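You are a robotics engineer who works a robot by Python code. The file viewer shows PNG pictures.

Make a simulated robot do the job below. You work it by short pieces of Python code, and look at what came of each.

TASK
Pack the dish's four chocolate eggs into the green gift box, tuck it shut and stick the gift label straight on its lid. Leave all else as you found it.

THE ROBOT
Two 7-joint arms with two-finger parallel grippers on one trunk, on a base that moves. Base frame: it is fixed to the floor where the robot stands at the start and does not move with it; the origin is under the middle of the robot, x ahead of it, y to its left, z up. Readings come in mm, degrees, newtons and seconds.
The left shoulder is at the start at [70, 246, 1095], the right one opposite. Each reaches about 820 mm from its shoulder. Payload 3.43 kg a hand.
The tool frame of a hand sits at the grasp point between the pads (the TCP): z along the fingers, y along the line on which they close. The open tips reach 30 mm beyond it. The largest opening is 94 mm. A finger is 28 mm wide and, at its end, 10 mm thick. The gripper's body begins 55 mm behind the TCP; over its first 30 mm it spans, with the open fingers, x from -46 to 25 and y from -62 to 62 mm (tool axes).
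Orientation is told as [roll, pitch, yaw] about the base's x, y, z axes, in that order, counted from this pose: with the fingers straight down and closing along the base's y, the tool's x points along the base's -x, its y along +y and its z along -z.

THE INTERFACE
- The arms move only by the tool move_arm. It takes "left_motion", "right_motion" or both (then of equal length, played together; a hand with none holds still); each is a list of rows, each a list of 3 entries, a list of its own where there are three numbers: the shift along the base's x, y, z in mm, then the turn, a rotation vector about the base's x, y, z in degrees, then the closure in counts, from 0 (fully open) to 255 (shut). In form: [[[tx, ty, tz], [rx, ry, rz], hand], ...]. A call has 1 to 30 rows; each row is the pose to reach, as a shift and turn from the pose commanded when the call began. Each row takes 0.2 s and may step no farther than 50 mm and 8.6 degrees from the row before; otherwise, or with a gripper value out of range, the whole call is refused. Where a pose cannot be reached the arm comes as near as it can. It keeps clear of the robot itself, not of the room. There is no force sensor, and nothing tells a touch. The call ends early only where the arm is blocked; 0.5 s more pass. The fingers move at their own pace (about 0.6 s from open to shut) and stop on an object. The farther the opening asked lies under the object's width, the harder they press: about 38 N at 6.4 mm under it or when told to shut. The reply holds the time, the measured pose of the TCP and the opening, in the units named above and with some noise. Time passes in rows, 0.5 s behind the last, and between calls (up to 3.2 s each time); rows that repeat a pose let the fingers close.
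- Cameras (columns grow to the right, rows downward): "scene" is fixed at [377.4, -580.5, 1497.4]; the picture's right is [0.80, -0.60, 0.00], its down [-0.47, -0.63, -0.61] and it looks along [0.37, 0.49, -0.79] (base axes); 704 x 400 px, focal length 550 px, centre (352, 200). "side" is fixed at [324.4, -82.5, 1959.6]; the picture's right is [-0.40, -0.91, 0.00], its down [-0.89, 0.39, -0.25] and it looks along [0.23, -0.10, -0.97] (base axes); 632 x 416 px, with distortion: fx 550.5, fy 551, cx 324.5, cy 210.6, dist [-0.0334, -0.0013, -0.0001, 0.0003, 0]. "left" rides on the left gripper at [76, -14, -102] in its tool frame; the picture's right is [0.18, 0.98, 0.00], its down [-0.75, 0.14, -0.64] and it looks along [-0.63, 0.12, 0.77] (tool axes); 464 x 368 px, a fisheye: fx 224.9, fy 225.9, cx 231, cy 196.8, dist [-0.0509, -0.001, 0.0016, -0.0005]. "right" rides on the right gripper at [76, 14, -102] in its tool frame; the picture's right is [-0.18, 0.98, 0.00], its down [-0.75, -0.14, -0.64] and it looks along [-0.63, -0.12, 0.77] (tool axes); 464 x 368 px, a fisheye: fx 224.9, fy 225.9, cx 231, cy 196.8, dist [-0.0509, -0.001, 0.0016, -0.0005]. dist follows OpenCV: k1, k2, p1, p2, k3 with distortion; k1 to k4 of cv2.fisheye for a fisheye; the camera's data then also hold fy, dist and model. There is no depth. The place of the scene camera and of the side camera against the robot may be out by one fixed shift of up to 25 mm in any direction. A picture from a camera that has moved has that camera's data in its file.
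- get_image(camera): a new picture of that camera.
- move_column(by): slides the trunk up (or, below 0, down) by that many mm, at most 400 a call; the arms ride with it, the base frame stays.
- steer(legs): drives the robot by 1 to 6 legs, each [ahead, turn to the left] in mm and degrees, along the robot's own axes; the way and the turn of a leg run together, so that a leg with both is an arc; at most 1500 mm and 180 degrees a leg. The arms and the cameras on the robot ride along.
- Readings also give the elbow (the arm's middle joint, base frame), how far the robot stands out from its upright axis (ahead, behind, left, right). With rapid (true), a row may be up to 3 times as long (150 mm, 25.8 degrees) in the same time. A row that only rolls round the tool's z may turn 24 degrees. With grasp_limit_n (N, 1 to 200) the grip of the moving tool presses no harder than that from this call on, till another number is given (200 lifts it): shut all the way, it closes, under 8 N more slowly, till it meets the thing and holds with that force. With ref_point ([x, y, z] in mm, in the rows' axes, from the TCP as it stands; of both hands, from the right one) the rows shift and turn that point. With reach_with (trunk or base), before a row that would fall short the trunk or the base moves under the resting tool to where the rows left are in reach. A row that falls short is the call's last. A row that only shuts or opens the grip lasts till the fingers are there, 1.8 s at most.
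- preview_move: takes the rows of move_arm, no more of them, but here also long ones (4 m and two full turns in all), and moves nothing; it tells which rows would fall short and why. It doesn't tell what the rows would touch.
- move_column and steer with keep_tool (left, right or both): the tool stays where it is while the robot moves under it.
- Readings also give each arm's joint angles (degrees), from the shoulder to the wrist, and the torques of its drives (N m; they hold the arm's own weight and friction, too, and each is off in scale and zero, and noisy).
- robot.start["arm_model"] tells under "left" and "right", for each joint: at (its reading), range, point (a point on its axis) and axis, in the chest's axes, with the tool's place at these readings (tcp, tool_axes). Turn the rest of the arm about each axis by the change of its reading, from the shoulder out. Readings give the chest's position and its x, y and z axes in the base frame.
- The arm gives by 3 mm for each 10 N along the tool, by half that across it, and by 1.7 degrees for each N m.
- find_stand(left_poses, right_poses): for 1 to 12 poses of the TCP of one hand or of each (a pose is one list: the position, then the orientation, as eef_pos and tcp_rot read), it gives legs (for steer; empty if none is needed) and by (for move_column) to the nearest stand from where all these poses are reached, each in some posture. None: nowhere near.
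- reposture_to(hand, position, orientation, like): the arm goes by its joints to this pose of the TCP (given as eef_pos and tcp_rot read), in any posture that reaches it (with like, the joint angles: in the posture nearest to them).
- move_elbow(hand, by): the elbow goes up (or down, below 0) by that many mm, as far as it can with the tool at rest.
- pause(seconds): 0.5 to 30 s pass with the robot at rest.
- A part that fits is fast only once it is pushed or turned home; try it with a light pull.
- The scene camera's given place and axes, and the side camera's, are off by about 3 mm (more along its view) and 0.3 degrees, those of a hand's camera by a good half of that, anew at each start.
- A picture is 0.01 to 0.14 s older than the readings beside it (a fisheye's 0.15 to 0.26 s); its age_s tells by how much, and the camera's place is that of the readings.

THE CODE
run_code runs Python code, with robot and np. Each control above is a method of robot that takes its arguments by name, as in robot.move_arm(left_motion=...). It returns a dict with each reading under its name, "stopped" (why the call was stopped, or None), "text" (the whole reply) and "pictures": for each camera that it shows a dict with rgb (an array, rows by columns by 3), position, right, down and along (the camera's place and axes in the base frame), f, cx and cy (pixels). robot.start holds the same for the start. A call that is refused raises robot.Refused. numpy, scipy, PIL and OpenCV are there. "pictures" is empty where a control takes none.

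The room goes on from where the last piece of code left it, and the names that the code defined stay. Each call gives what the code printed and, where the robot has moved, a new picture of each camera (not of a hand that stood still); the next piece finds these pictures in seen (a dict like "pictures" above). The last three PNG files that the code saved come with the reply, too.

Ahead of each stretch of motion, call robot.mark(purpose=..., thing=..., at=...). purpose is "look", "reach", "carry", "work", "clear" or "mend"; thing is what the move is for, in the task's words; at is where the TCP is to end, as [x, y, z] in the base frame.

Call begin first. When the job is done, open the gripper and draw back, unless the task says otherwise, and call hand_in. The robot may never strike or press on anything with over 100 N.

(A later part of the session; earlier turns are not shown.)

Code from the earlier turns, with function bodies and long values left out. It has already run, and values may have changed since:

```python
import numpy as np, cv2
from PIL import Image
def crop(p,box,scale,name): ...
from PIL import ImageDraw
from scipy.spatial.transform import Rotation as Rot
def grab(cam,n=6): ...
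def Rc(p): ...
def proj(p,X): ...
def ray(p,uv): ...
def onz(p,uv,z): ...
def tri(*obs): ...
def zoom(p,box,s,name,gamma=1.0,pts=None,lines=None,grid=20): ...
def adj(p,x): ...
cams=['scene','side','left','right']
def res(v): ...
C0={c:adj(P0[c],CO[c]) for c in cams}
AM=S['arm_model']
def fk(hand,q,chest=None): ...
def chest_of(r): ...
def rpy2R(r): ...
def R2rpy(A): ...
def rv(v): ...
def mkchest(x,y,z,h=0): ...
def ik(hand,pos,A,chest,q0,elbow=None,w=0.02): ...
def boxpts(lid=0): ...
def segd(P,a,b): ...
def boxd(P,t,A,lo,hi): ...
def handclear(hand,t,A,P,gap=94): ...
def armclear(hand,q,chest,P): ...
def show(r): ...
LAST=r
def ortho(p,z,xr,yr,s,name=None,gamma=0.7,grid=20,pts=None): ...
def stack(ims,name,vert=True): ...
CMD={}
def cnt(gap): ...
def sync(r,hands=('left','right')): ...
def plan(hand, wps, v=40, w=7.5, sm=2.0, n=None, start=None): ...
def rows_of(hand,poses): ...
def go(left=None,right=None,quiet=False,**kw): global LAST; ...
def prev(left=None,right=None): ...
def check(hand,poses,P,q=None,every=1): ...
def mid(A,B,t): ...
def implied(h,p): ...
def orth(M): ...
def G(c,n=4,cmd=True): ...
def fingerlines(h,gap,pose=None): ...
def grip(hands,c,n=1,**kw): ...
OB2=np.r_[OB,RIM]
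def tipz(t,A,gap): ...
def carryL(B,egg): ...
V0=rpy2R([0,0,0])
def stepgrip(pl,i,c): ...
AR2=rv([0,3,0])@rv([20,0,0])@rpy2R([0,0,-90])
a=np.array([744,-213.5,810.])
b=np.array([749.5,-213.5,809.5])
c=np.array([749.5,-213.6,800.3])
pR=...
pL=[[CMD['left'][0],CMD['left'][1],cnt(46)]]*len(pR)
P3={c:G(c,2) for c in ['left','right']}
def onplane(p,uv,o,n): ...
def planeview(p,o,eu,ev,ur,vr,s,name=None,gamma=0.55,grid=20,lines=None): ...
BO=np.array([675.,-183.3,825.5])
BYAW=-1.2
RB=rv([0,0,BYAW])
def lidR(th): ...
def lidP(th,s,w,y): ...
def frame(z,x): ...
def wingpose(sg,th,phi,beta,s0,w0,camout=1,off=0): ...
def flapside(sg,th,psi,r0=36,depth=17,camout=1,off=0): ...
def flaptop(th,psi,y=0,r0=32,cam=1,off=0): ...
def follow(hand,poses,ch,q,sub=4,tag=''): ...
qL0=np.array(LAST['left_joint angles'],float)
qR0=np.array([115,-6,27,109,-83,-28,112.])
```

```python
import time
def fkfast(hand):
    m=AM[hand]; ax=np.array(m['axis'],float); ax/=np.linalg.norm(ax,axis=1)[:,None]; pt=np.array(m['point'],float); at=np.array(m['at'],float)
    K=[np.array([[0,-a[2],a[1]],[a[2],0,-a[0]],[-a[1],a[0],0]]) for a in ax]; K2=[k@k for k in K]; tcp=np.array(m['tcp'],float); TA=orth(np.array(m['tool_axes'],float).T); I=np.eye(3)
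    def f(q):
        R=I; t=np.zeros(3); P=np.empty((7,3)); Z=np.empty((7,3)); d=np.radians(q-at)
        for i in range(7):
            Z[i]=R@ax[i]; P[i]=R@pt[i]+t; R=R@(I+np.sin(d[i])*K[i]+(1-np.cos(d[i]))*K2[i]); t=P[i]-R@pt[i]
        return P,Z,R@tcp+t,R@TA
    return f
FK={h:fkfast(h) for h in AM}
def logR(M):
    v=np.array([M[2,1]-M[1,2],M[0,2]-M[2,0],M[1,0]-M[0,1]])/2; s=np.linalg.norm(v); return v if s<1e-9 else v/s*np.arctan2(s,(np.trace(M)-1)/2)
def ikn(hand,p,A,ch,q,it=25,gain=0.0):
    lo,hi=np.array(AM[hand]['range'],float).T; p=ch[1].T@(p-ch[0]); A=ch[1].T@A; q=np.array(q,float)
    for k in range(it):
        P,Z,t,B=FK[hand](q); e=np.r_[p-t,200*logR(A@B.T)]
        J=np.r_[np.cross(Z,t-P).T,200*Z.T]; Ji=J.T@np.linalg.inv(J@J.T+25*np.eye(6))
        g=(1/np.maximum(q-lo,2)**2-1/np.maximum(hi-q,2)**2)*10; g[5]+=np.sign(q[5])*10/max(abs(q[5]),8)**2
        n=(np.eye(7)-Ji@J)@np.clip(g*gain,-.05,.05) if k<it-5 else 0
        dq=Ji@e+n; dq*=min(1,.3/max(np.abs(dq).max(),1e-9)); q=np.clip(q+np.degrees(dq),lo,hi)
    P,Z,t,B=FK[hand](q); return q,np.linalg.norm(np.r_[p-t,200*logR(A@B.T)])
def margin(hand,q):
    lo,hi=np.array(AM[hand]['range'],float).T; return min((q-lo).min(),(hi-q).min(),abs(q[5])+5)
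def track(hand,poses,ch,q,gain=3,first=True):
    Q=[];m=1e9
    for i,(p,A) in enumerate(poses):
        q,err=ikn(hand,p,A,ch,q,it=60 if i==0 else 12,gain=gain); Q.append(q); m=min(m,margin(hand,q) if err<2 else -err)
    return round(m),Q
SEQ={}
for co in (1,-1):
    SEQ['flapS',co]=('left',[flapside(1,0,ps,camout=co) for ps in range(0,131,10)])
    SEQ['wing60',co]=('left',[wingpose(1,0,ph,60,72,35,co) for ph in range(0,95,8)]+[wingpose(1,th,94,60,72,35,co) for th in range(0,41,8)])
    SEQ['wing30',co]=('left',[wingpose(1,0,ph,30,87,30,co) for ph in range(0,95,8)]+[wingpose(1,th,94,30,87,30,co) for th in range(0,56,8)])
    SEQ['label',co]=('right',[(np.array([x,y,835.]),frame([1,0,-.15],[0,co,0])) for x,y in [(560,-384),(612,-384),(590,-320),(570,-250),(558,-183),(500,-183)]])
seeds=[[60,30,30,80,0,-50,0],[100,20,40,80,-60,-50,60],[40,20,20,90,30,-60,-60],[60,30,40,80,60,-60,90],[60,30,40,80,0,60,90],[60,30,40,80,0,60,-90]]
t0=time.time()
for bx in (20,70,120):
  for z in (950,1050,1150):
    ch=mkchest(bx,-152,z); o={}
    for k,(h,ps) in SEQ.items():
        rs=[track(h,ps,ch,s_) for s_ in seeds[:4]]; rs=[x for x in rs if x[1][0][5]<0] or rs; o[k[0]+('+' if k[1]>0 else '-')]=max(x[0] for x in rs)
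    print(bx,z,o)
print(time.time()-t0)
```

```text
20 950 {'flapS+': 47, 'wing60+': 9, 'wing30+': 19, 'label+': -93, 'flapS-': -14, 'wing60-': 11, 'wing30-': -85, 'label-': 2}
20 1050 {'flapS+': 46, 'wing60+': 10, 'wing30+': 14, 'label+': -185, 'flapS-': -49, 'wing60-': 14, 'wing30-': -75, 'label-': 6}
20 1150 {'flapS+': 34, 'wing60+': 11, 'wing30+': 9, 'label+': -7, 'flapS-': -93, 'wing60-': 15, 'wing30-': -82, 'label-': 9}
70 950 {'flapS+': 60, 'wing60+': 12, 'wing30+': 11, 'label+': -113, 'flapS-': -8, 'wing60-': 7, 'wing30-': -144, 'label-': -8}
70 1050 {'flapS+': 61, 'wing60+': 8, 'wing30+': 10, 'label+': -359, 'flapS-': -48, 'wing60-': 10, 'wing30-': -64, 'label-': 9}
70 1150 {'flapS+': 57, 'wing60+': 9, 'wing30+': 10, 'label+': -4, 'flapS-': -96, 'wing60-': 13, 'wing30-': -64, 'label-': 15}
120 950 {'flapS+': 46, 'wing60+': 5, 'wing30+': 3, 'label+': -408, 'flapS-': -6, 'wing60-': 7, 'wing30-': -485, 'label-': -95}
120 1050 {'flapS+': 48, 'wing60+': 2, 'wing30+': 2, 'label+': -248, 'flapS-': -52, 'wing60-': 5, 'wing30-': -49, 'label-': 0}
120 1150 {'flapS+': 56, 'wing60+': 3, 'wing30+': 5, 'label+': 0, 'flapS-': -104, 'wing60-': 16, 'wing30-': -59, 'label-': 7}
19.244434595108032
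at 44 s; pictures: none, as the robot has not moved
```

```python
rng=np.random.default_rng(0)
def best(hand,ps,ch,n=14,gain=3,top=2):
    lo,hi=np.array(AM[hand]['range'],float).T; rs=[]
    for i in range(n):
        s_=np.array([rng.uniform(0,140),rng.uniform(0,70),rng.uniform(-40,90),rng.uniform(60,110),rng.uniform(-100,100),rng.choice([-70,70]),rng.uniform(-120,120)])
        rs.append(track(hand,ps,ch,s_,gain))
    rs.sort(key=lambda x:-x[0]); out=[]
    for sg in (-1,1):
        c=[x for x in rs if x[1][0][5]*sg>0]
        if c: out.append((c[0][0],c[0][1][0].round().astype(int).tolist(),c[0][1][-1].round().astype(int).tolist()))
    return out
for bx,z in [(-60,1000),(20,1000),(20,1150),(80,1150)]:
    ch=mkchest(bx,-152,z); print(bx,z)
    for k in [('wing60',1),('wing60',-1),('wing30',1),('label',1),('label',-1)]:
        print('  ',k,best(*SEQ[k],ch,n=10))
```

```text
-60 1000
   ('wing60', 1) [(-50, [93, 15, 69, 21, 21, -100, -60], [116, -5, 27, 97, -19, 104, -57]), (-114, [101, 4, 9, 19, -163, 108, 46], [121, -18, 18, 97, -6, 99, -43])]
   ('wing60', -1) [(-48, [98, 13, 39, 23, 49, -98, 114], [103, 12, 44, 97, -38, 106, 104]), (-50, [91, 16, 97, 22, 114, 100, -117], [88, 23, 62, 97, -51, 102, 91])]
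   ('wing30', 1) [(-54, [94, 6, 117, 19, -48, -118, -35], [104, 26, 61, 107, -143, -87, 142]), (-79, [110, -9, -22, 24, -162, 107, 54], [122, 12, 41, 107, -135, -80, 159])]
   ('label', 1) [(-75, [52, 60, 108, 116, 164, -63, -163], [33, 21, 121, 113, 164, -86, -172]), (29, [85, 60, 72, 115, -32, 66, -1], [87, 26, 69, 113, -37, 105, -15])]
   ('label', -1) [(-8, [127, 29, 19, 115, -164, -75, 80], [113, 10, 46, 113, -133, -102, 75]), (19, [121, 39, 28, 115, -29, 73, -153], [124, -4, 36, 113, -2, 94, -149])]
20 1000
   ('wing60', 1) [(6, [99, 29, 70, 49, 12, -87, -62], [122, -10, 28, 113, -21, 120, -60]), (-149, [94, 30, 82, 48, 130, 89, 71], [-23, -23, 147, 116, -22, 0, 165])]
   ('wing60', -1) [(7, [115, 14, 19, 49, 65, -92, 102], [103, 16, 46, 113, -52, 125, 89]), (26, [90, 30, 92, 48, 120, 91, -107], [93, 23, 56, 113, -60, 122, 81])]
   ('wing30', 1) [(14, [111, 17, 61, 44, -3, -95, -43], [113, 24, 53, 123, -133, -102, 158]), (-69, [105, 19, 76, 44, 103, 100, 82], [-8, -23, 147, 123, -56, 53, 172])]
   ('label', 1) [(6, [136, 12, 6, 131, -155, -90, -76], [115, 7, 47, 126, -120, -120, -91]), (13, [134, 28, 12, 131, -33, 89, 36], [116, 6, 46, 126, -20, 119, 9])]
   ('label', -1) [(-4, [130, 39, 18, 131, -164, -87, 77], [108, 13, 52, 126, -124, -123, 83]), (13, [136, 14, 7, 131, -29, 90, -132], [130, -10, 39, 126, 0, 107, -148])]
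20 1150
   ('wing60', 1) [(12, [93, 16, 34, 37, 50, -86, -87], [68, 19, 58, 90, -74, 117, -91]), (15, [95, -3, -20, 37, -131, 103, 27], [90, -8, 24, 90, -41, 129, -68])]
   ('wing60', -1) [(15, [94, 14, 29, 37, 56, -87, 92], [58, 23, 71, 90, -81, 108, 87]), (28, [72, 24, 102, 37, 111, 89, -119], [54, 24, 75, 90, -82, 105, 87])]
   ('wing30', 1) [(8, [90, 22, 80, 49, -31, -84, -47], [82, 23, 56, 107, -156, -104, 158]), (-179, [81, 22, 101, 49, 79, 93, 84], [-28, -23, 147, 112, -36, 13, 172])]
   ('label', 1) [(-3, [45, 59, 89, 111, 157, -72, -135], [34, 27, 94, 107, 162, -96, -146]), (33, [95, 38, 29, 111, -54, 96, 25], [80, 11, 47, 107, -52, 123, -2])]
   ('label', -1) [(9, [105, 8, 7, 111, -151, -105, 114], [89, 1, 38, 107, -133, -124, 96]), (12, [102, 23, 16, 111, -47, 102, -144], [97, -11, 29, 107, -24, 120, -155])]
80 1150
   ('wing60', 1) [(13, [109, 20, 21, 68, 57, -73, -104], [63, 22, 60, 100, -87, 127, -102]), (6, [111, 2, -5, 67, -138, 89, 19], [94, -17, 19, 100, -40, 145, -71])]
   ('wing60', -1) [(9, [97, 34, 50, 67, 21, -66, 90], [66, 20, 56, 100, -86, 131, 78]), (23, [69, 40, 100, 67, 117, 75, -106], [51, 27, 73, 100, -92, 115, 77])]
   ('wing30', 1) [(9, [95, 34, 74, 74, -35, -73, -42], [79, 25, 56, 117, -153, -118, 163]), (-59, [123, -21, -19, 74, -137, 80, 37], [86, 20, 49, 117, -146, -120, 172])]
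   ('label', 1) [(19, [104, 4, 4, 121, -141, -121, -54], [84, 2, 39, 113, -124, -143, -73]), (23, [67, 60, 58, 121, -69, 90, 7], [55, 24, 66, 113, -79, 126, -25])]
   ('label', -1) [(16, [103, 9, 6, 120, -145, -121, 121], [82, 5, 41, 113, -128, -142, 103]), (3, [103, 10, 7, 120, -48, 120, -142], [99, -20, 28, 113, -22, 132, -154])]
at 44 s; pictures: none, as the robot has not moved
```

```python
def wseq(sg,beta,th1,s0=88,w0=30): return [wingpose(sg,0,0,beta,s0,w0,1,off=60)]+[wingpose(sg,0,ph,beta,s0,w0) for ph in np.linspace(0,95,13)]+[wingpose(sg,th,95,beta,s0,w0) for th in np.linspace(0,th1,8)]
for bx,z in [(221,1192),(221,1050),(130,1192),(130,1050),(80,1120),(80,1000),(50,1050),(50,950)]:
    ch=mkchest(bx,-152,z); o=[]
    for h,sg in [('left',1),('right',-1)]:
        m,Q=track(h,wseq(sg,20,52),ch,[110,10,45,70,-30,-70,-40]); o.append((m,Q[1].round().astype(int).tolist(),Q[13].round().astype(int).tolist(),Q[-1].round().astype(int).tolist()))
    print(bx,z); [print('   ',x) for x in o]
```

```text
221 1192
    (0, [112, 43, 53, 111, -54, -56, -22], [109, 28, 60, 124, -86, -80, 127], [55, 28, 58, 126, -156, -141, 170])
    (1, [114, 54, 50, 115, -55, -59, -26], [109, 41, 58, 131, -90, -81, 124], [56, 38, 54, 132, -163, -138, 171])
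221 1050
    (-142, [121, 47, 67, 111, -37, -78, -13], [129, 31, 67, 124, -58, -86, 117], [120, -3, 50, 144, -87, -138, 172])
    (-109, [121, 59, 66, 115, -37, -84, -14], [127, 45, 68, 131, -60, -92, 116], [67, 45, 66, 144, -136, -156, 171])
130 1192
    (2, [106, 33, 56, 88, -41, -61, -35], [114, 21, 53, 106, -79, -66, 108], [74, 23, 52, 119, -150, -123, 170])
    (5, [109, 42, 53, 92, -41, -62, -38], [115, 32, 51, 113, -83, -67, 107], [72, 35, 51, 124, -158, -120, 167])
130 1050
    (0, [119, 35, 62, 88, -28, -80, -27], [130, 24, 59, 106, -56, -77, 100], [98, 26, 58, 137, -124, -128, 172])
    (-4, [120, 44, 61, 92, -29, -83, -28], [129, 36, 59, 113, -60, -81, 100], [97, 39, 54, 144, -134, -125, 166])
80 1120
    (6, [110, 27, 59, 74, -28, -75, -37], [124, 16, 50, 96, -61, -64, 92], [91, 23, 53, 123, -140, -114, 166])
    (9, [112, 36, 56, 79, -29, -75, -40], [126, 26, 48, 102, -65, -65, 92], [90, 36, 51, 128, -148, -112, 163])
80 1000
    (11, [119, 26, 62, 69, -17, -91, -30], [133, 19, 57, 92, -45, -79, 88], [112, 27, 58, 133, -123, -111, 161])
    (4, [122, 34, 60, 74, -18, -92, -32], [134, 30, 56, 98, -49, -82, 88], [108, 42, 58, 140, -131, -110, 154])
50 1050
    (12, [113, 21, 60, 61, -18, -87, -37], [129, 14, 50, 87, -47, -70, 82], [104, 25, 55, 125, -133, -106, 160])
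    (13, [115, 30, 58, 66, -19, -87, -39], [131, 24, 48, 93, -51, -70, 82], [104, 37, 52, 131, -140, -104, 156])
50 950
    (14, [120, 16, 60, 51, -5, -102, -32], [135, 14, 55, 79, -35, -84, 80], [120, 29, 60, 130, -120, -101, 151])
    (8, [123, 25, 58, 57, -7, -102, -33], [137, 24, 54, 86, -39, -85, 80], [118, 42, 60, 136, -125, -101, 146])
at 44 s; pictures: none, as the robot has not moved
```

```python
apL=wingpose(1,0,0,20,88,30,1,off=62); apR=wingpose(-1,0,0,20,88,30,1,off=62)
print(apL[0].round(),R2rpy(apL[1]).round(),apR[0].round(),R2rpy(apR[1]).round())
c=CMD['left'][0]
pL=plan('left',[(c+[0,0,35],V0,None,22),(c+[0,15,110],V0,None),([600,-35,1015],mid(V0,apL[1],.6),None),(apL[0]+[-10,5,15],apL[1],None),(apL[0],apL[1],None,15)])
stepgrip(pL,10,cnt(30))
placeR=np.array([586,-222,779.8])-V0[:,2]*22; c=CMD['right'][0]
pR=plan('right',[(c+[3,-14,50],AR2,None,25),([750,-295,915],AR2,None),([745,-358,1005],AR2,None),([595,-358,1005],mid(AR2,V0,.5),None),(placeR+[-2,-18,105],V0,None),(placeR+[0,0,22],V0,None,30),(placeR,V0,None,12)])
check('left',pL,OB2); check('right',pR,OB2); prev(pL,pR)
```

```text
[ 678.  -26. 1000.] [  0. -20. -91.] [ 672. -341. 1000.] [  0. -20.  89.]
left 20 rows {'wr': (35, 1), 'neck': (50, 3), 'body': (35, 6), 'cam': (75, 0), 'fing': (28, 0), 'fore': (41, 0), 'wall': (108, 19), 'ik': (0, 19)} q [114, 50, 60, 114, -49, -67, -19]
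right 27 rows {'wr': (30, 0), 'neck': (42, 0), 'body': (14, 17), 'cam': (70, 26), 'fing': (30, 22), 'fore': (25, 0), 'wall': (30, 3), 'ik': (0, 26)} q [114, -1, 29, 112, -73, -31, 101]
preview: every row is in reach
at 44 s; pictures: scene, side
```

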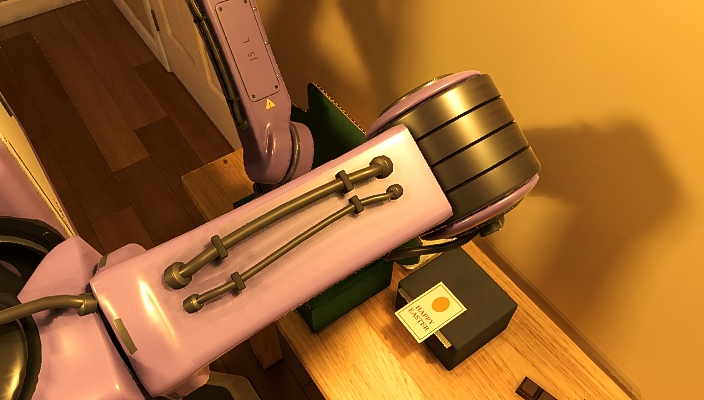

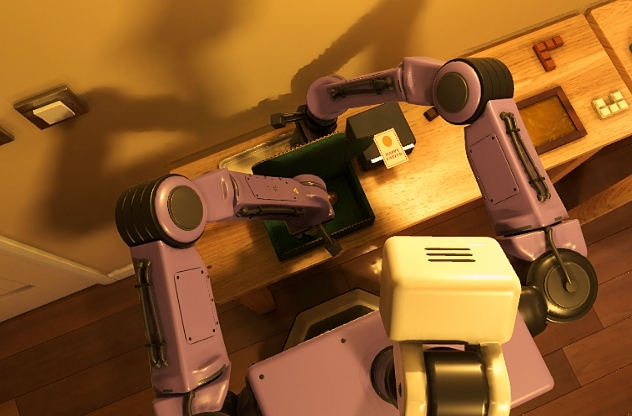

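```python
robot.mark(purpose='carry',thing='purple chocolate egg into the gift box (left hand rises over the left wing)',at=placeR.round().tolist())
go(pL,pR)
P5={c:G(c,3) for c in cams}
zoom(P5['right'],(60,30,400,260),3,'b.png',0.45,grid=0)
```

```text
left t 50.2 pos [678.3, -24.5, 998.8] err [0.0, 1.4, -1.2] [0.1, 0.1, -0.2] gap 31.2 q [115, 50, 59, 114, -48, -68, -20] elbow [485, 301, 1266]
right t 50.2 pos [585.8, -222.8, 801.6] err [-0.2, -0.8, -0.2] [0.1, 0.3, 0.1] gap 41.6 q [113, 1, 31, 112, -73, -33, 100] elbow [564, -387, 1285]
at 50 s; pictures: scene, right, left, side, b.png
```

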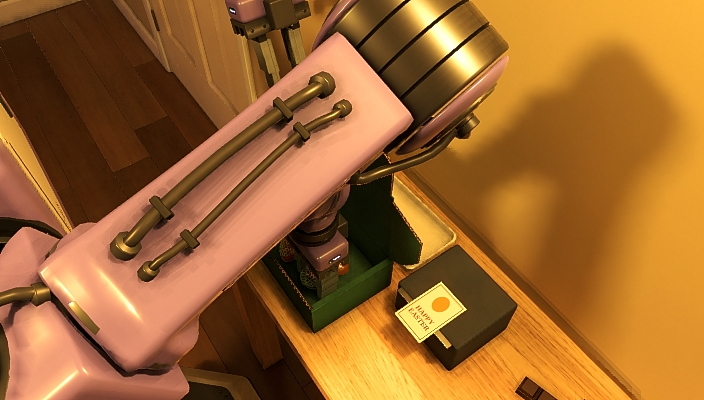

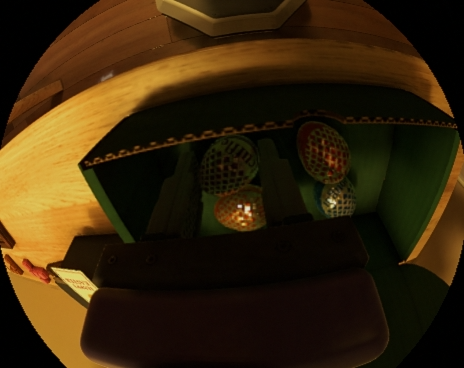

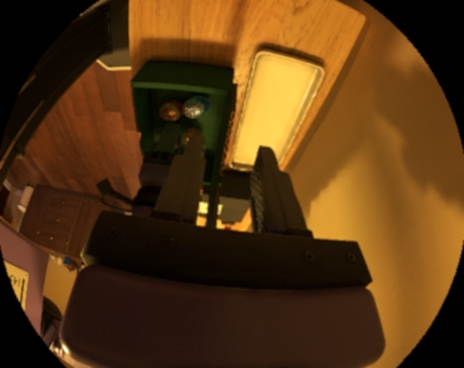

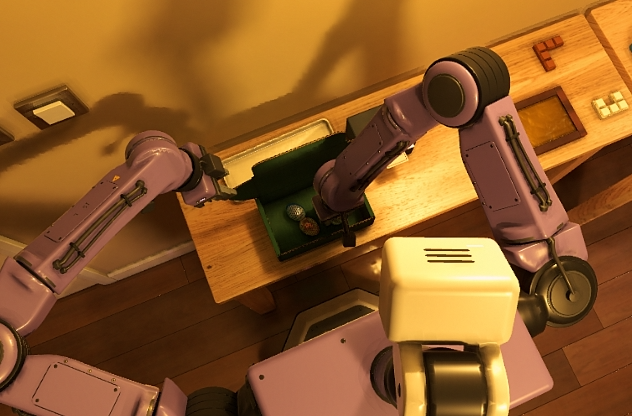

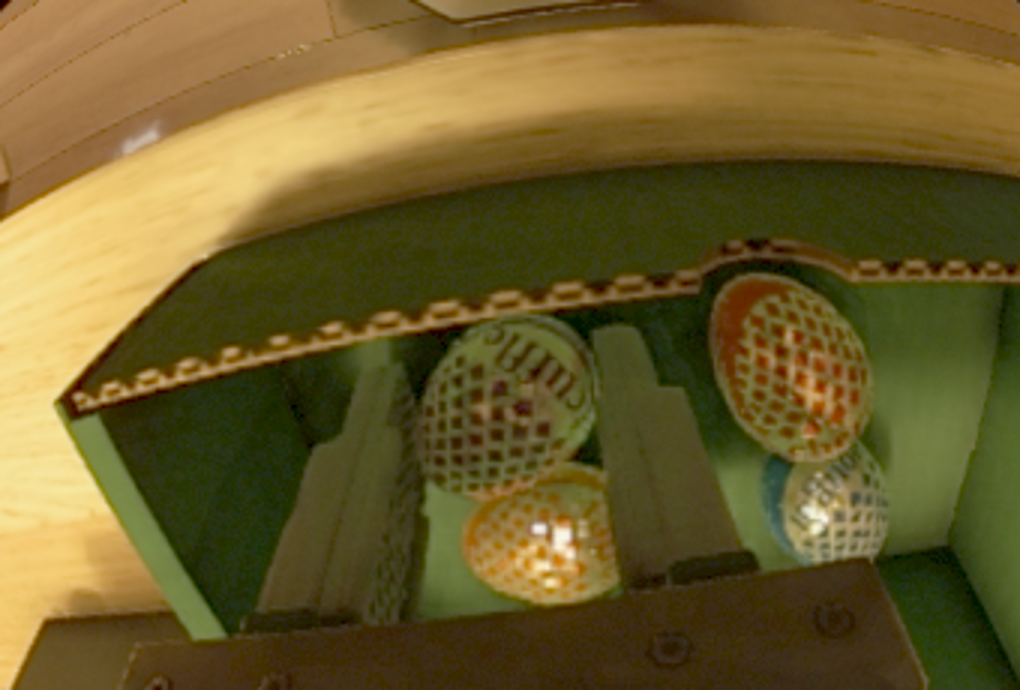

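```python
robot.mark(purpose='clear',thing='purple chocolate egg',at=[586,-237,912])
grip(['right'],cnt(51))
c=CMD['right'][0]
pR=plan('right',[(c+[0,0,35],V0,None,22),(c+[0,-15,110],V0,None),([597,-332,1015],mid(V0,apR[1],.6),None),(apR[0]+[-10,-5,15],apR[1],None),(apR[0],apR[1],None,15)])
stepgrip(pR,10,cnt(30)); check('right',pR,OB2)
robot.mark(purpose='reach',thing="gift box's side wings",at=apR[0].round().tolist())
go(None,pR)
r=robot.steer(legs=[[-170,0]],keep_tool='both'); show(r)
r=robot.move_column(by=-135,keep_tool='both'); show(r); LAST=r
for h in CMD: print(h,(np.array(r[h+'_eef_pos'])-CMD[h][0]).round(1),np.degrees(Rot.from_matrix(rpy2R(r[h+'_tcp_rot'])@CMD[h][1].T).as_rotvec()).round(1))
```

```text
right t 51.1 pos [587.0, -222.7, 801.3] err [1.0, -0.7, -0.5] [0.1, 0.3, 0.1] gap 50.7 q [113, 0, 30, 112, -73, -33, 101] elbow [568, -390, 1283]
right 19 rows {'wr': (33, 0), 'neck': (48, 0), 'body': (35, 5), 'cam': (75, 0), 'fing': (12, 2), 'fore': (40, 0), 'wall': (116, 18), 'ik': (0, 18)} q [126, 57, 47, 116, -45, -67, -28]
right t 55.7 pos [671.3, -342.0, 1000.8] err [-0.4, -1.3, 0.8] [-0.1, 0.1, 0.0] gap 30.2 q [127, 57, 46, 116, -44, -66, -29] elbow [441, -626, 1281]
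stopped : None | time_s : 59.8 | left_eef_pos : [680.0, -25.0, 1000.2] | left_tcp_rot : [-0.3, -20.1, -91.3] | left_finger_gap : 29.5 | left_joint angles : [101.8, 26.9, 66.5, 64.4, -31.0, -81.3, -39.2] | left_elbow : [387.9, 203.2, 1235.8] | right_eef_pos : [672.9, -342.9, 997.6] | right_tcp_rot : [0.2, -19.9, 88.8] | right_finger_gap : 30.2 | right_joint angles : [107.8, 32.5, 56.3, 67.9, -25.0, -78.1, -46.0] | right_elbow : [371.0, -530.4, 1252.8] | robot x, y, heading : [54.5, -148.9, -0.4] | chest position : [52.2, -149.9, 1193.3] | 
stopped : None | time_s : 62.4 | left_eef_pos : [678.3, -25.1, 999.8] | left_tcp_rot : [-0.2, -20.1, -91.4] | left_finger_gap : 29.5 | left_joint angles : [113.0, 24.6, 69.4, 58.8, -19.0, -98.9, -30.6] | left_elbow : [381.6, 189.3, 1154.7] | right_eef_pos : [672.5, -341.9, 1001.0] | right_tcp_rot : [0.1, -19.9, 88.8] | right_finger_gap : 30.2 | right_joint angles : [119.2, 30.5, 58.7, 62.7, -13.6, -96.2, -37.0] | right_elbow : [354.9, -522.9, 1170.9] | robot x, y, heading : [54.6, -148.9, -0.4] | chest position : [51.2, -149.6, 1058.3] | 
left [ 0.   0.8 -0.2] [-0.1  0.2 -0.3]
right [ 0.8 -1.2  1. ] [-0.1  0.1  0. ]
at 62 s; pictures: scene, right, side
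```

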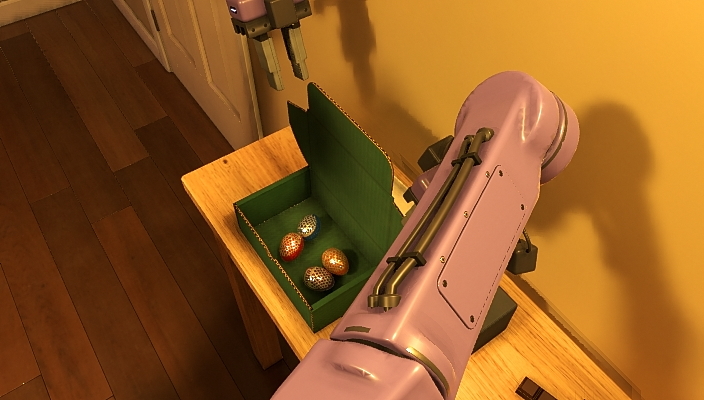

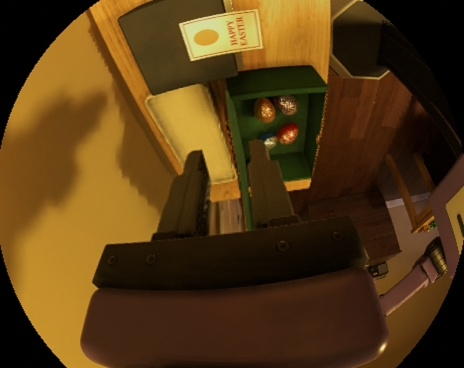

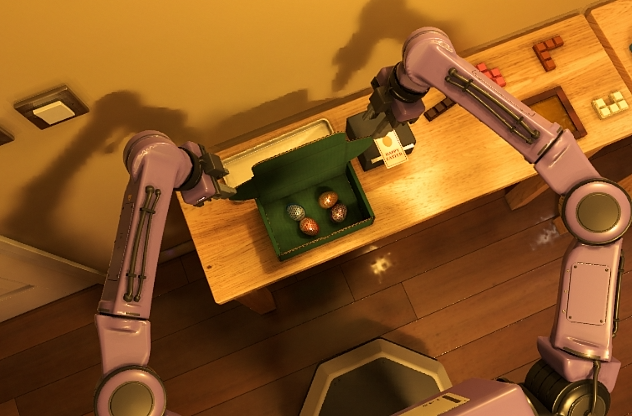

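```python
WOUT=[(3,2),(6,14),(20,34),(40,50),(60,58),(80,60),(101,60),(122,2)]
def wingP(sg,th,phi,s,w):
    f=np.radians(phi); return lidP(th,s,w*np.sin(f),sg*(96+w*np.cos(f)))
def flapP(th,psi,r,y):
    f=np.radians(psi); return lidP(th,131+r*np.cos(f),r*np.sin(f),y)
def model(th=0,pl=0,pr=0,psi=0):
    B=lambda x,y,z:BO+RB@np.array([x,y,z],float)
    L=[[B(0,109,0),B(-133,109,0),B(-133,-109,0),B(0,-109,0)],[B(0,98,0),B(-130,98,0),B(-130,-98,0),B(0,-98,0)],[B(-133,109,0),B(-133,109,-66),B(-133,-109,-66),B(-133,-109,0)]]
    L.append([lidP(th,0,0,96),lidP(th,131,0,96),lidP(th,131,0,-96),lidP(th,0,0,-96),lidP(th,0,0,96)])
    L+=[[wingP(sg,th,ph,s,w) for s,w in WOUT] for sg,ph in ((1,pl),(-1,pr))]
    L.append([flapP(th,psi,r,y) for r,y in [(0,92),(40,92),(54,86),(60,72),(60,-72),(54,-86),(40,-92),(0,-92)]])
    return L
P6={c:G(c,3) for c in cams}
stack([zoom(P6[h],(110,30,350,240),3,None,0.5,lines=model(),grid=0) for h in ['left','right']]+[],'a.png',vert=False)
stack([zoom(P6[h],(110,30,350,240),3,None,0.5,grid=0) for h in ['left','right']]+[],'b.png',vert=False)
stack([zoom(P6['scene'],(220,70,420,340),3,None,0.6,lines=model(),grid=0),zoom(P6['side'],(210,100,400,280),4.5,None,0.6,lines=model(),grid=0)],'c.png',vert=False)
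```

```text
at 62 s; pictures: a.png, b.png, c.png
```

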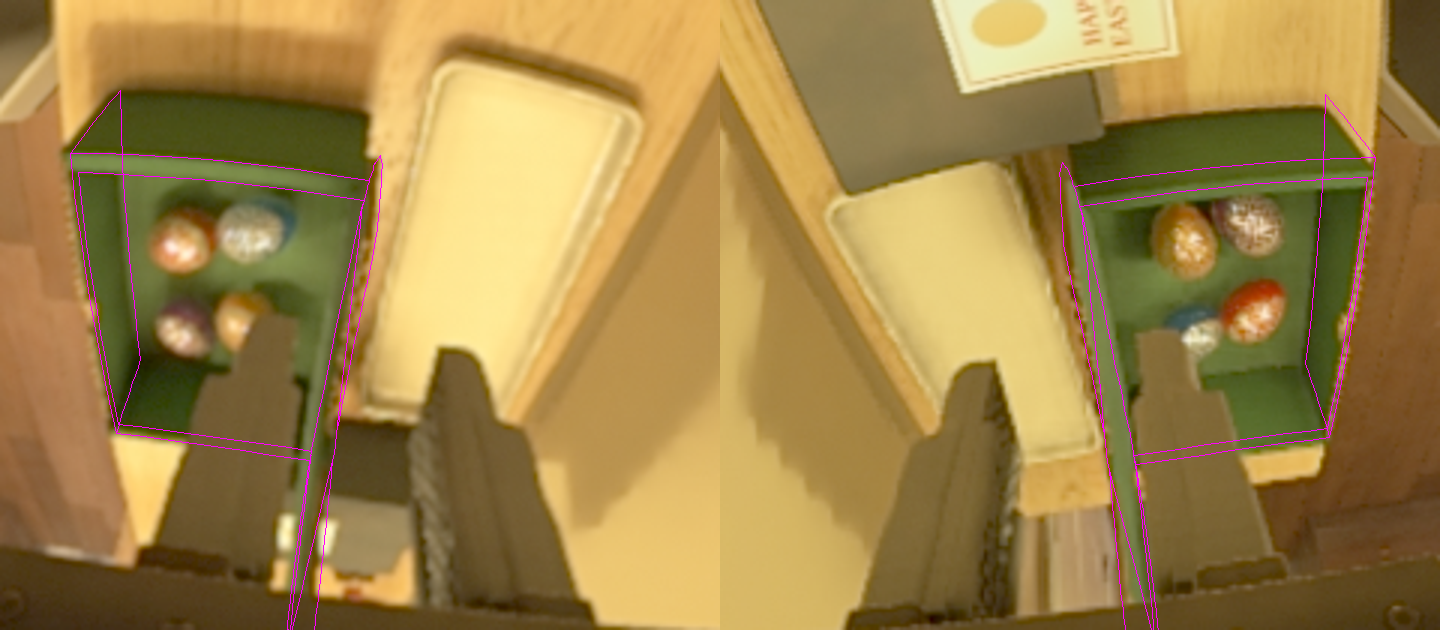

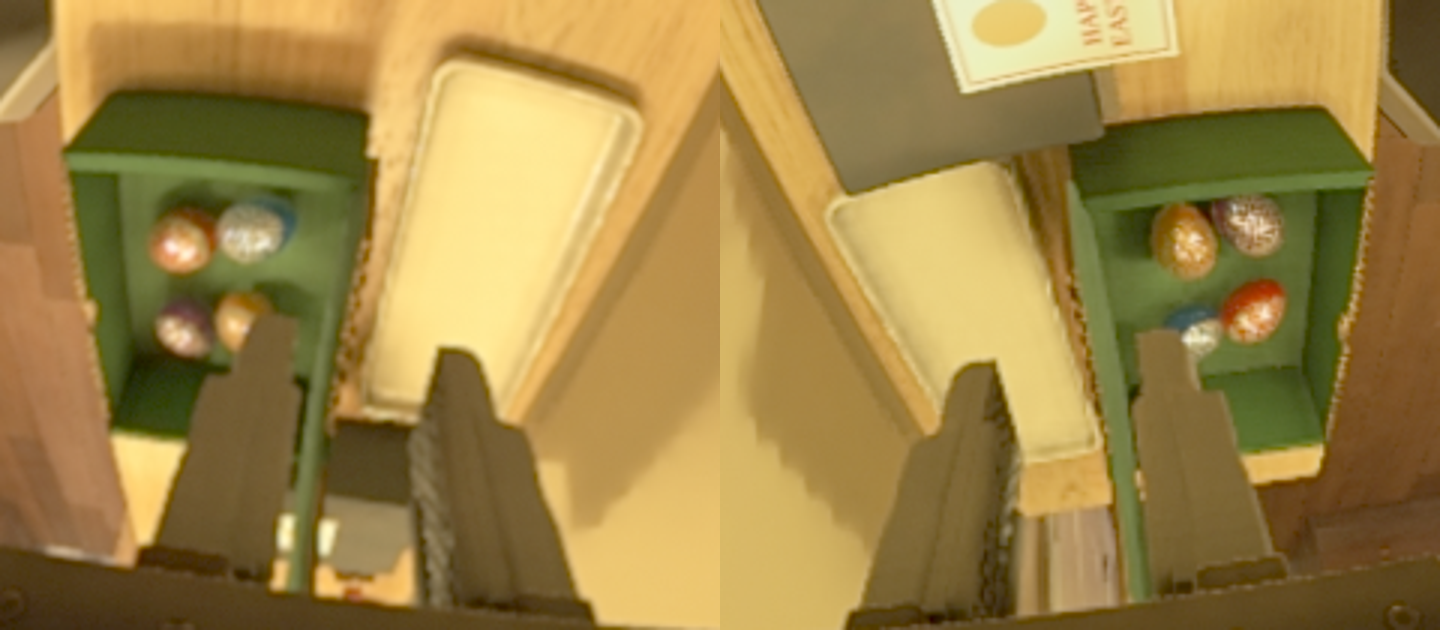

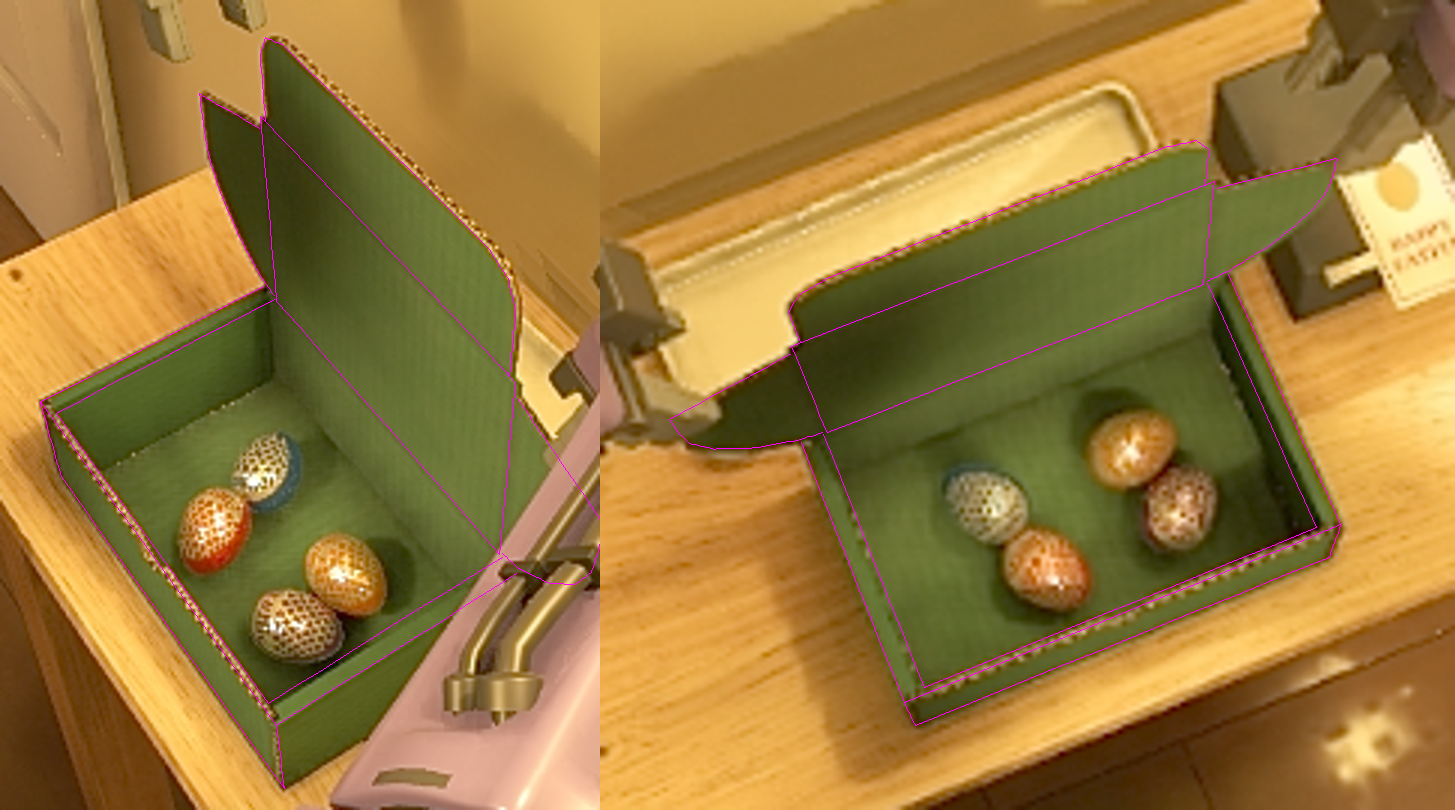

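```python
CMD['left'][0]=CMD['left'][0]+[0.2,1.1,-0.4]; CMD['right'][0]=CMD['right'][0]+[0,-1.0,0]
BO=np.array([674.0,-182.8,825.5])
def ease(a,b,n,k=0.25):
    t=np.linspace(0,1,400); v=np.clip(np.minimum(t,1-t)/k,0.12,1); s=np.cumsum(v); s=(s-s[0])/(s[-1]-s[0])
    return a+(b-a)*np.interp(np.arange(1,n+1)/n,t,s)
def W(sg,th,ph,c,off=0,beta=20,s0=88,w0=30): return [*wingpose(sg,th,ph,beta,s0,w0,1,off),c]
down={sg:[W(sg,0,0,cnt(30),off=o) for o in ease(62,0,4)] for sg in (1,-1)}
fold={sg:[W(sg,0,0,cnt(7))]+[W(sg,0,ph,cnt(7)) for ph in ease(0,99,17)] for sg in (1,-1)}
low={sg:[W(sg,th,95,255) for th in ease(0,52,8)] for sg in (1,-1)}
prev(down[1]+fold[1],down[-1]+fold[-1])
prev(down[1]+fold[1]+low[1],down[-1]+fold[-1]+low[-1])
```

```text
preview: every row is in reach
preview: every row is in reach
at 62 s; pictures: scene, side
```

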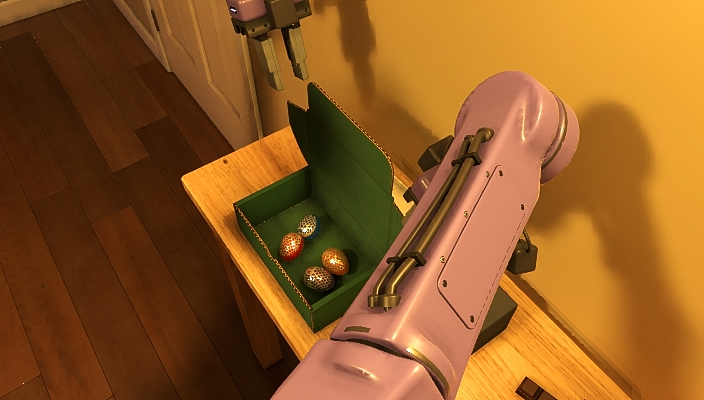

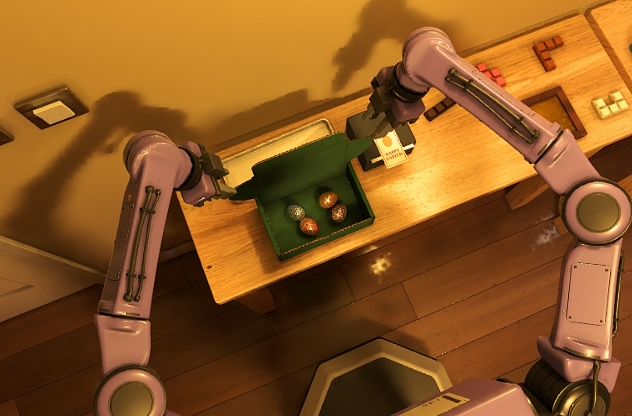

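```python
robot.mark(purpose='reach',thing="gift box's side wings",at=down[1][-1][0].round().tolist())
go(down[1],down[-1])
robot.mark(purpose='work',thing="gift box's side wings: fold in",at=fold[1][-1][0].round().tolist())
go(fold[1],fold[-1])
def look(th=0,pl=0,pr=0,psi=0,ln=True,hb=(90,20,390,260)):
    global PP
    PP={c:G(c,3) for c in cams}; M=model(th,pl,pr,psi) if ln else None
    stack([zoom(PP[h],hb,2.6,None,0.5,lines=M,grid=0) for h in ['left','right']],'a.png',vert=False)
    stack([zoom(PP['scene'],(200,70,430,340),3,None,0.6,lines=M,grid=0),zoom(PP['side'],(210,100,400,280),4.5,None,0.6,lines=M,grid=0)],'c.png',vert=False)
look(0,95,95,0)
```

```text
left t 63.7 pos [677.6, -48.0, 943.9] err [0.7, -1.4, 2.2] [-0.1, 0.2, -0.2] gap 29.5 q [109, 24, 67, 62, -24, -89, -33] elbow [388, 186, 1137]
right t 63.7 pos [670.2, -319.0, 941.8] err [-0.9, 0.0, 0.1] [-0.1, 0.1, 0.0] gap 30.2 q [115, 30, 57, 67, -19, -86, -40] elbow [362, -521, 1155]
left t 69.0 pos [636.6, -91.4, 943.9] err [0.5, 0.9, 2.2] [-0.2, -0.4, -0.1] gap 7.8 q [138, 4, 36, 88, -34, -58, 77] elbow [337, 98, 1255]
right t 69.0 pos [631.4, -272.5, 942.3] err [-1.0, -0.9, 0.6] [-0.0, 0.0, 0.2] gap 6.1 q [145, 3, 25, 93, -26, -50, 66] elbow [306, -401, 1279]
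at 69 s; pictures: scene, right, left, side, a.png, c.png
```

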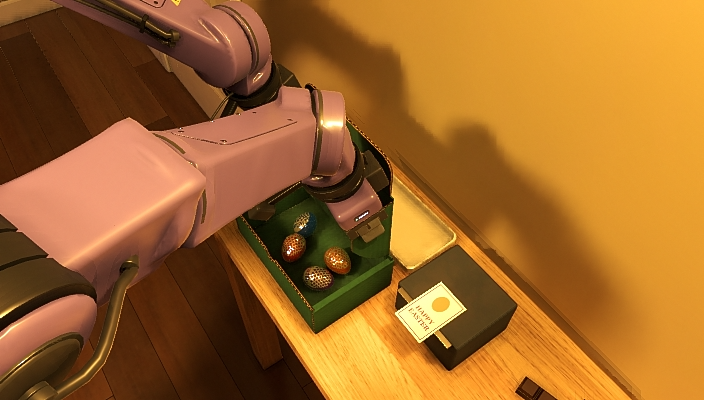

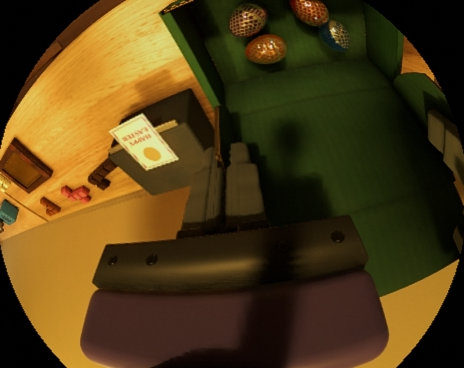

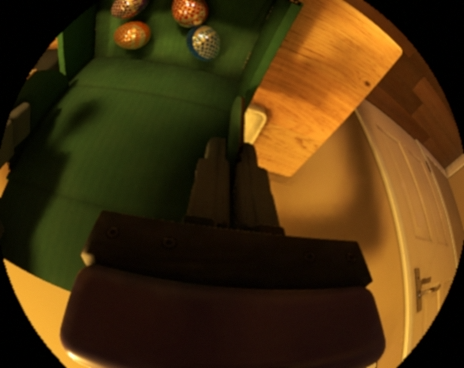

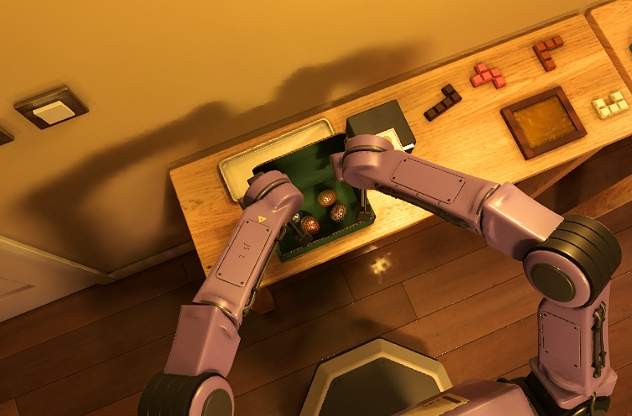

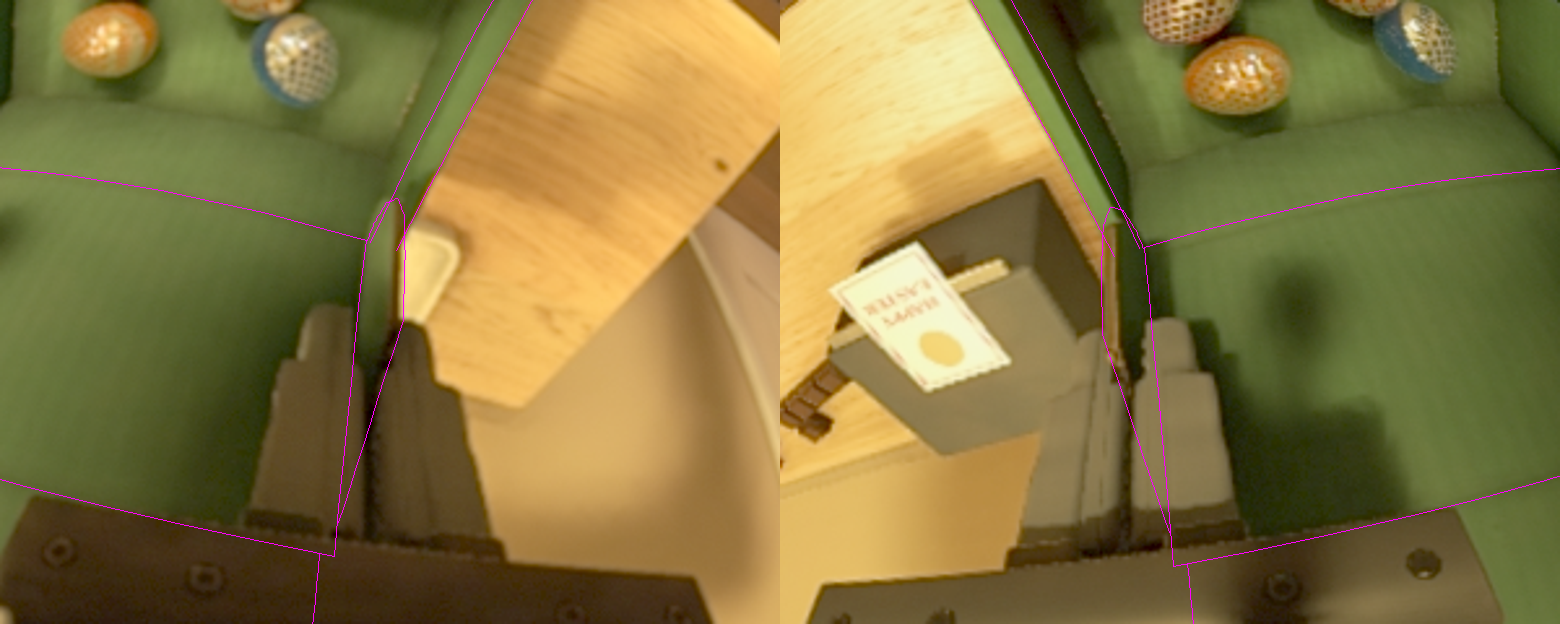

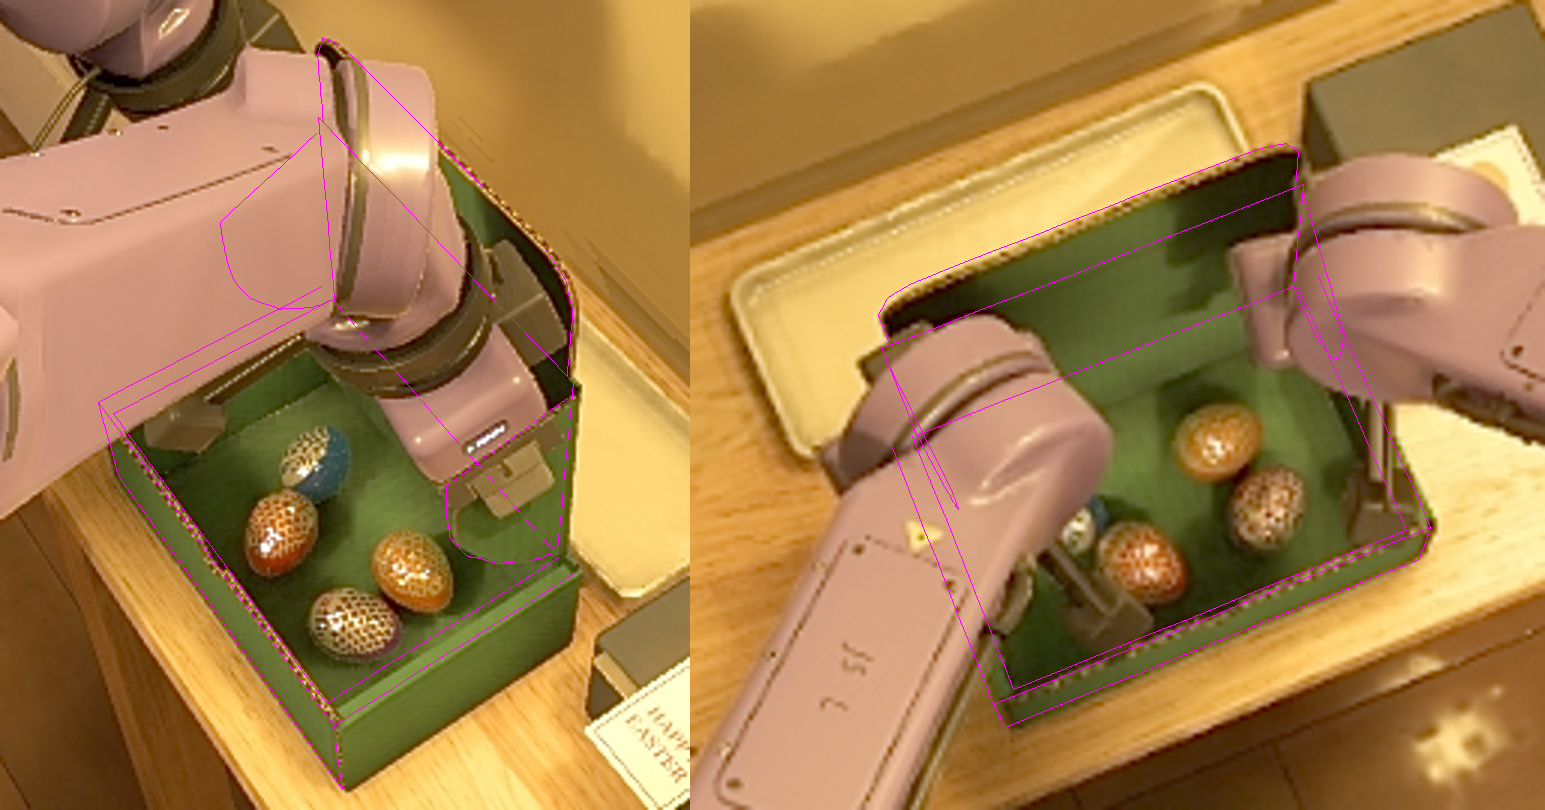

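```python
CMD['left'][0]=CMD['left'][0]+[0.3,-0.2,1.2]
pin={sg:[W(sg,0,98,255)]*2 for sg in (1,-1)}
low={sg:[W(sg,th,98-2*th/50,255) for th in ease(0,50,11)] for sg in (1,-1)}
prev(pin[1]+low[1],pin[-1]+low[-1])
robot.mark(purpose='work',thing="gift box's lid: swing down with the wings tucked in",at=low[1][-1][0].round().tolist())
go(pin[1]+low[1],pin[-1]+low[-1],grasp_limit_n=8)
look(51,96,96,0)
```

```text
preview: every row is in reach
left t 74.5 pos [561.1, -88.4, 870.7] err [-0.1, 0.2, 1.2] [-0.0, -0.6, -0.1] gap 2.5 q [95, 30, 63, 125, -136, -108, 153] elbow [388, 220, 1066]
right t 74.5 pos [557.2, -273.2, 869.5] err [-0.2, -1.0, -0.0] [0.1, -0.7, -0.3] gap 1.8 q [96, 42, 61, 131, -142, -105, 150] elbow [354, -572, 1062]
at 74 s; pictures: scene, right, left, side, a.png, c.png
```

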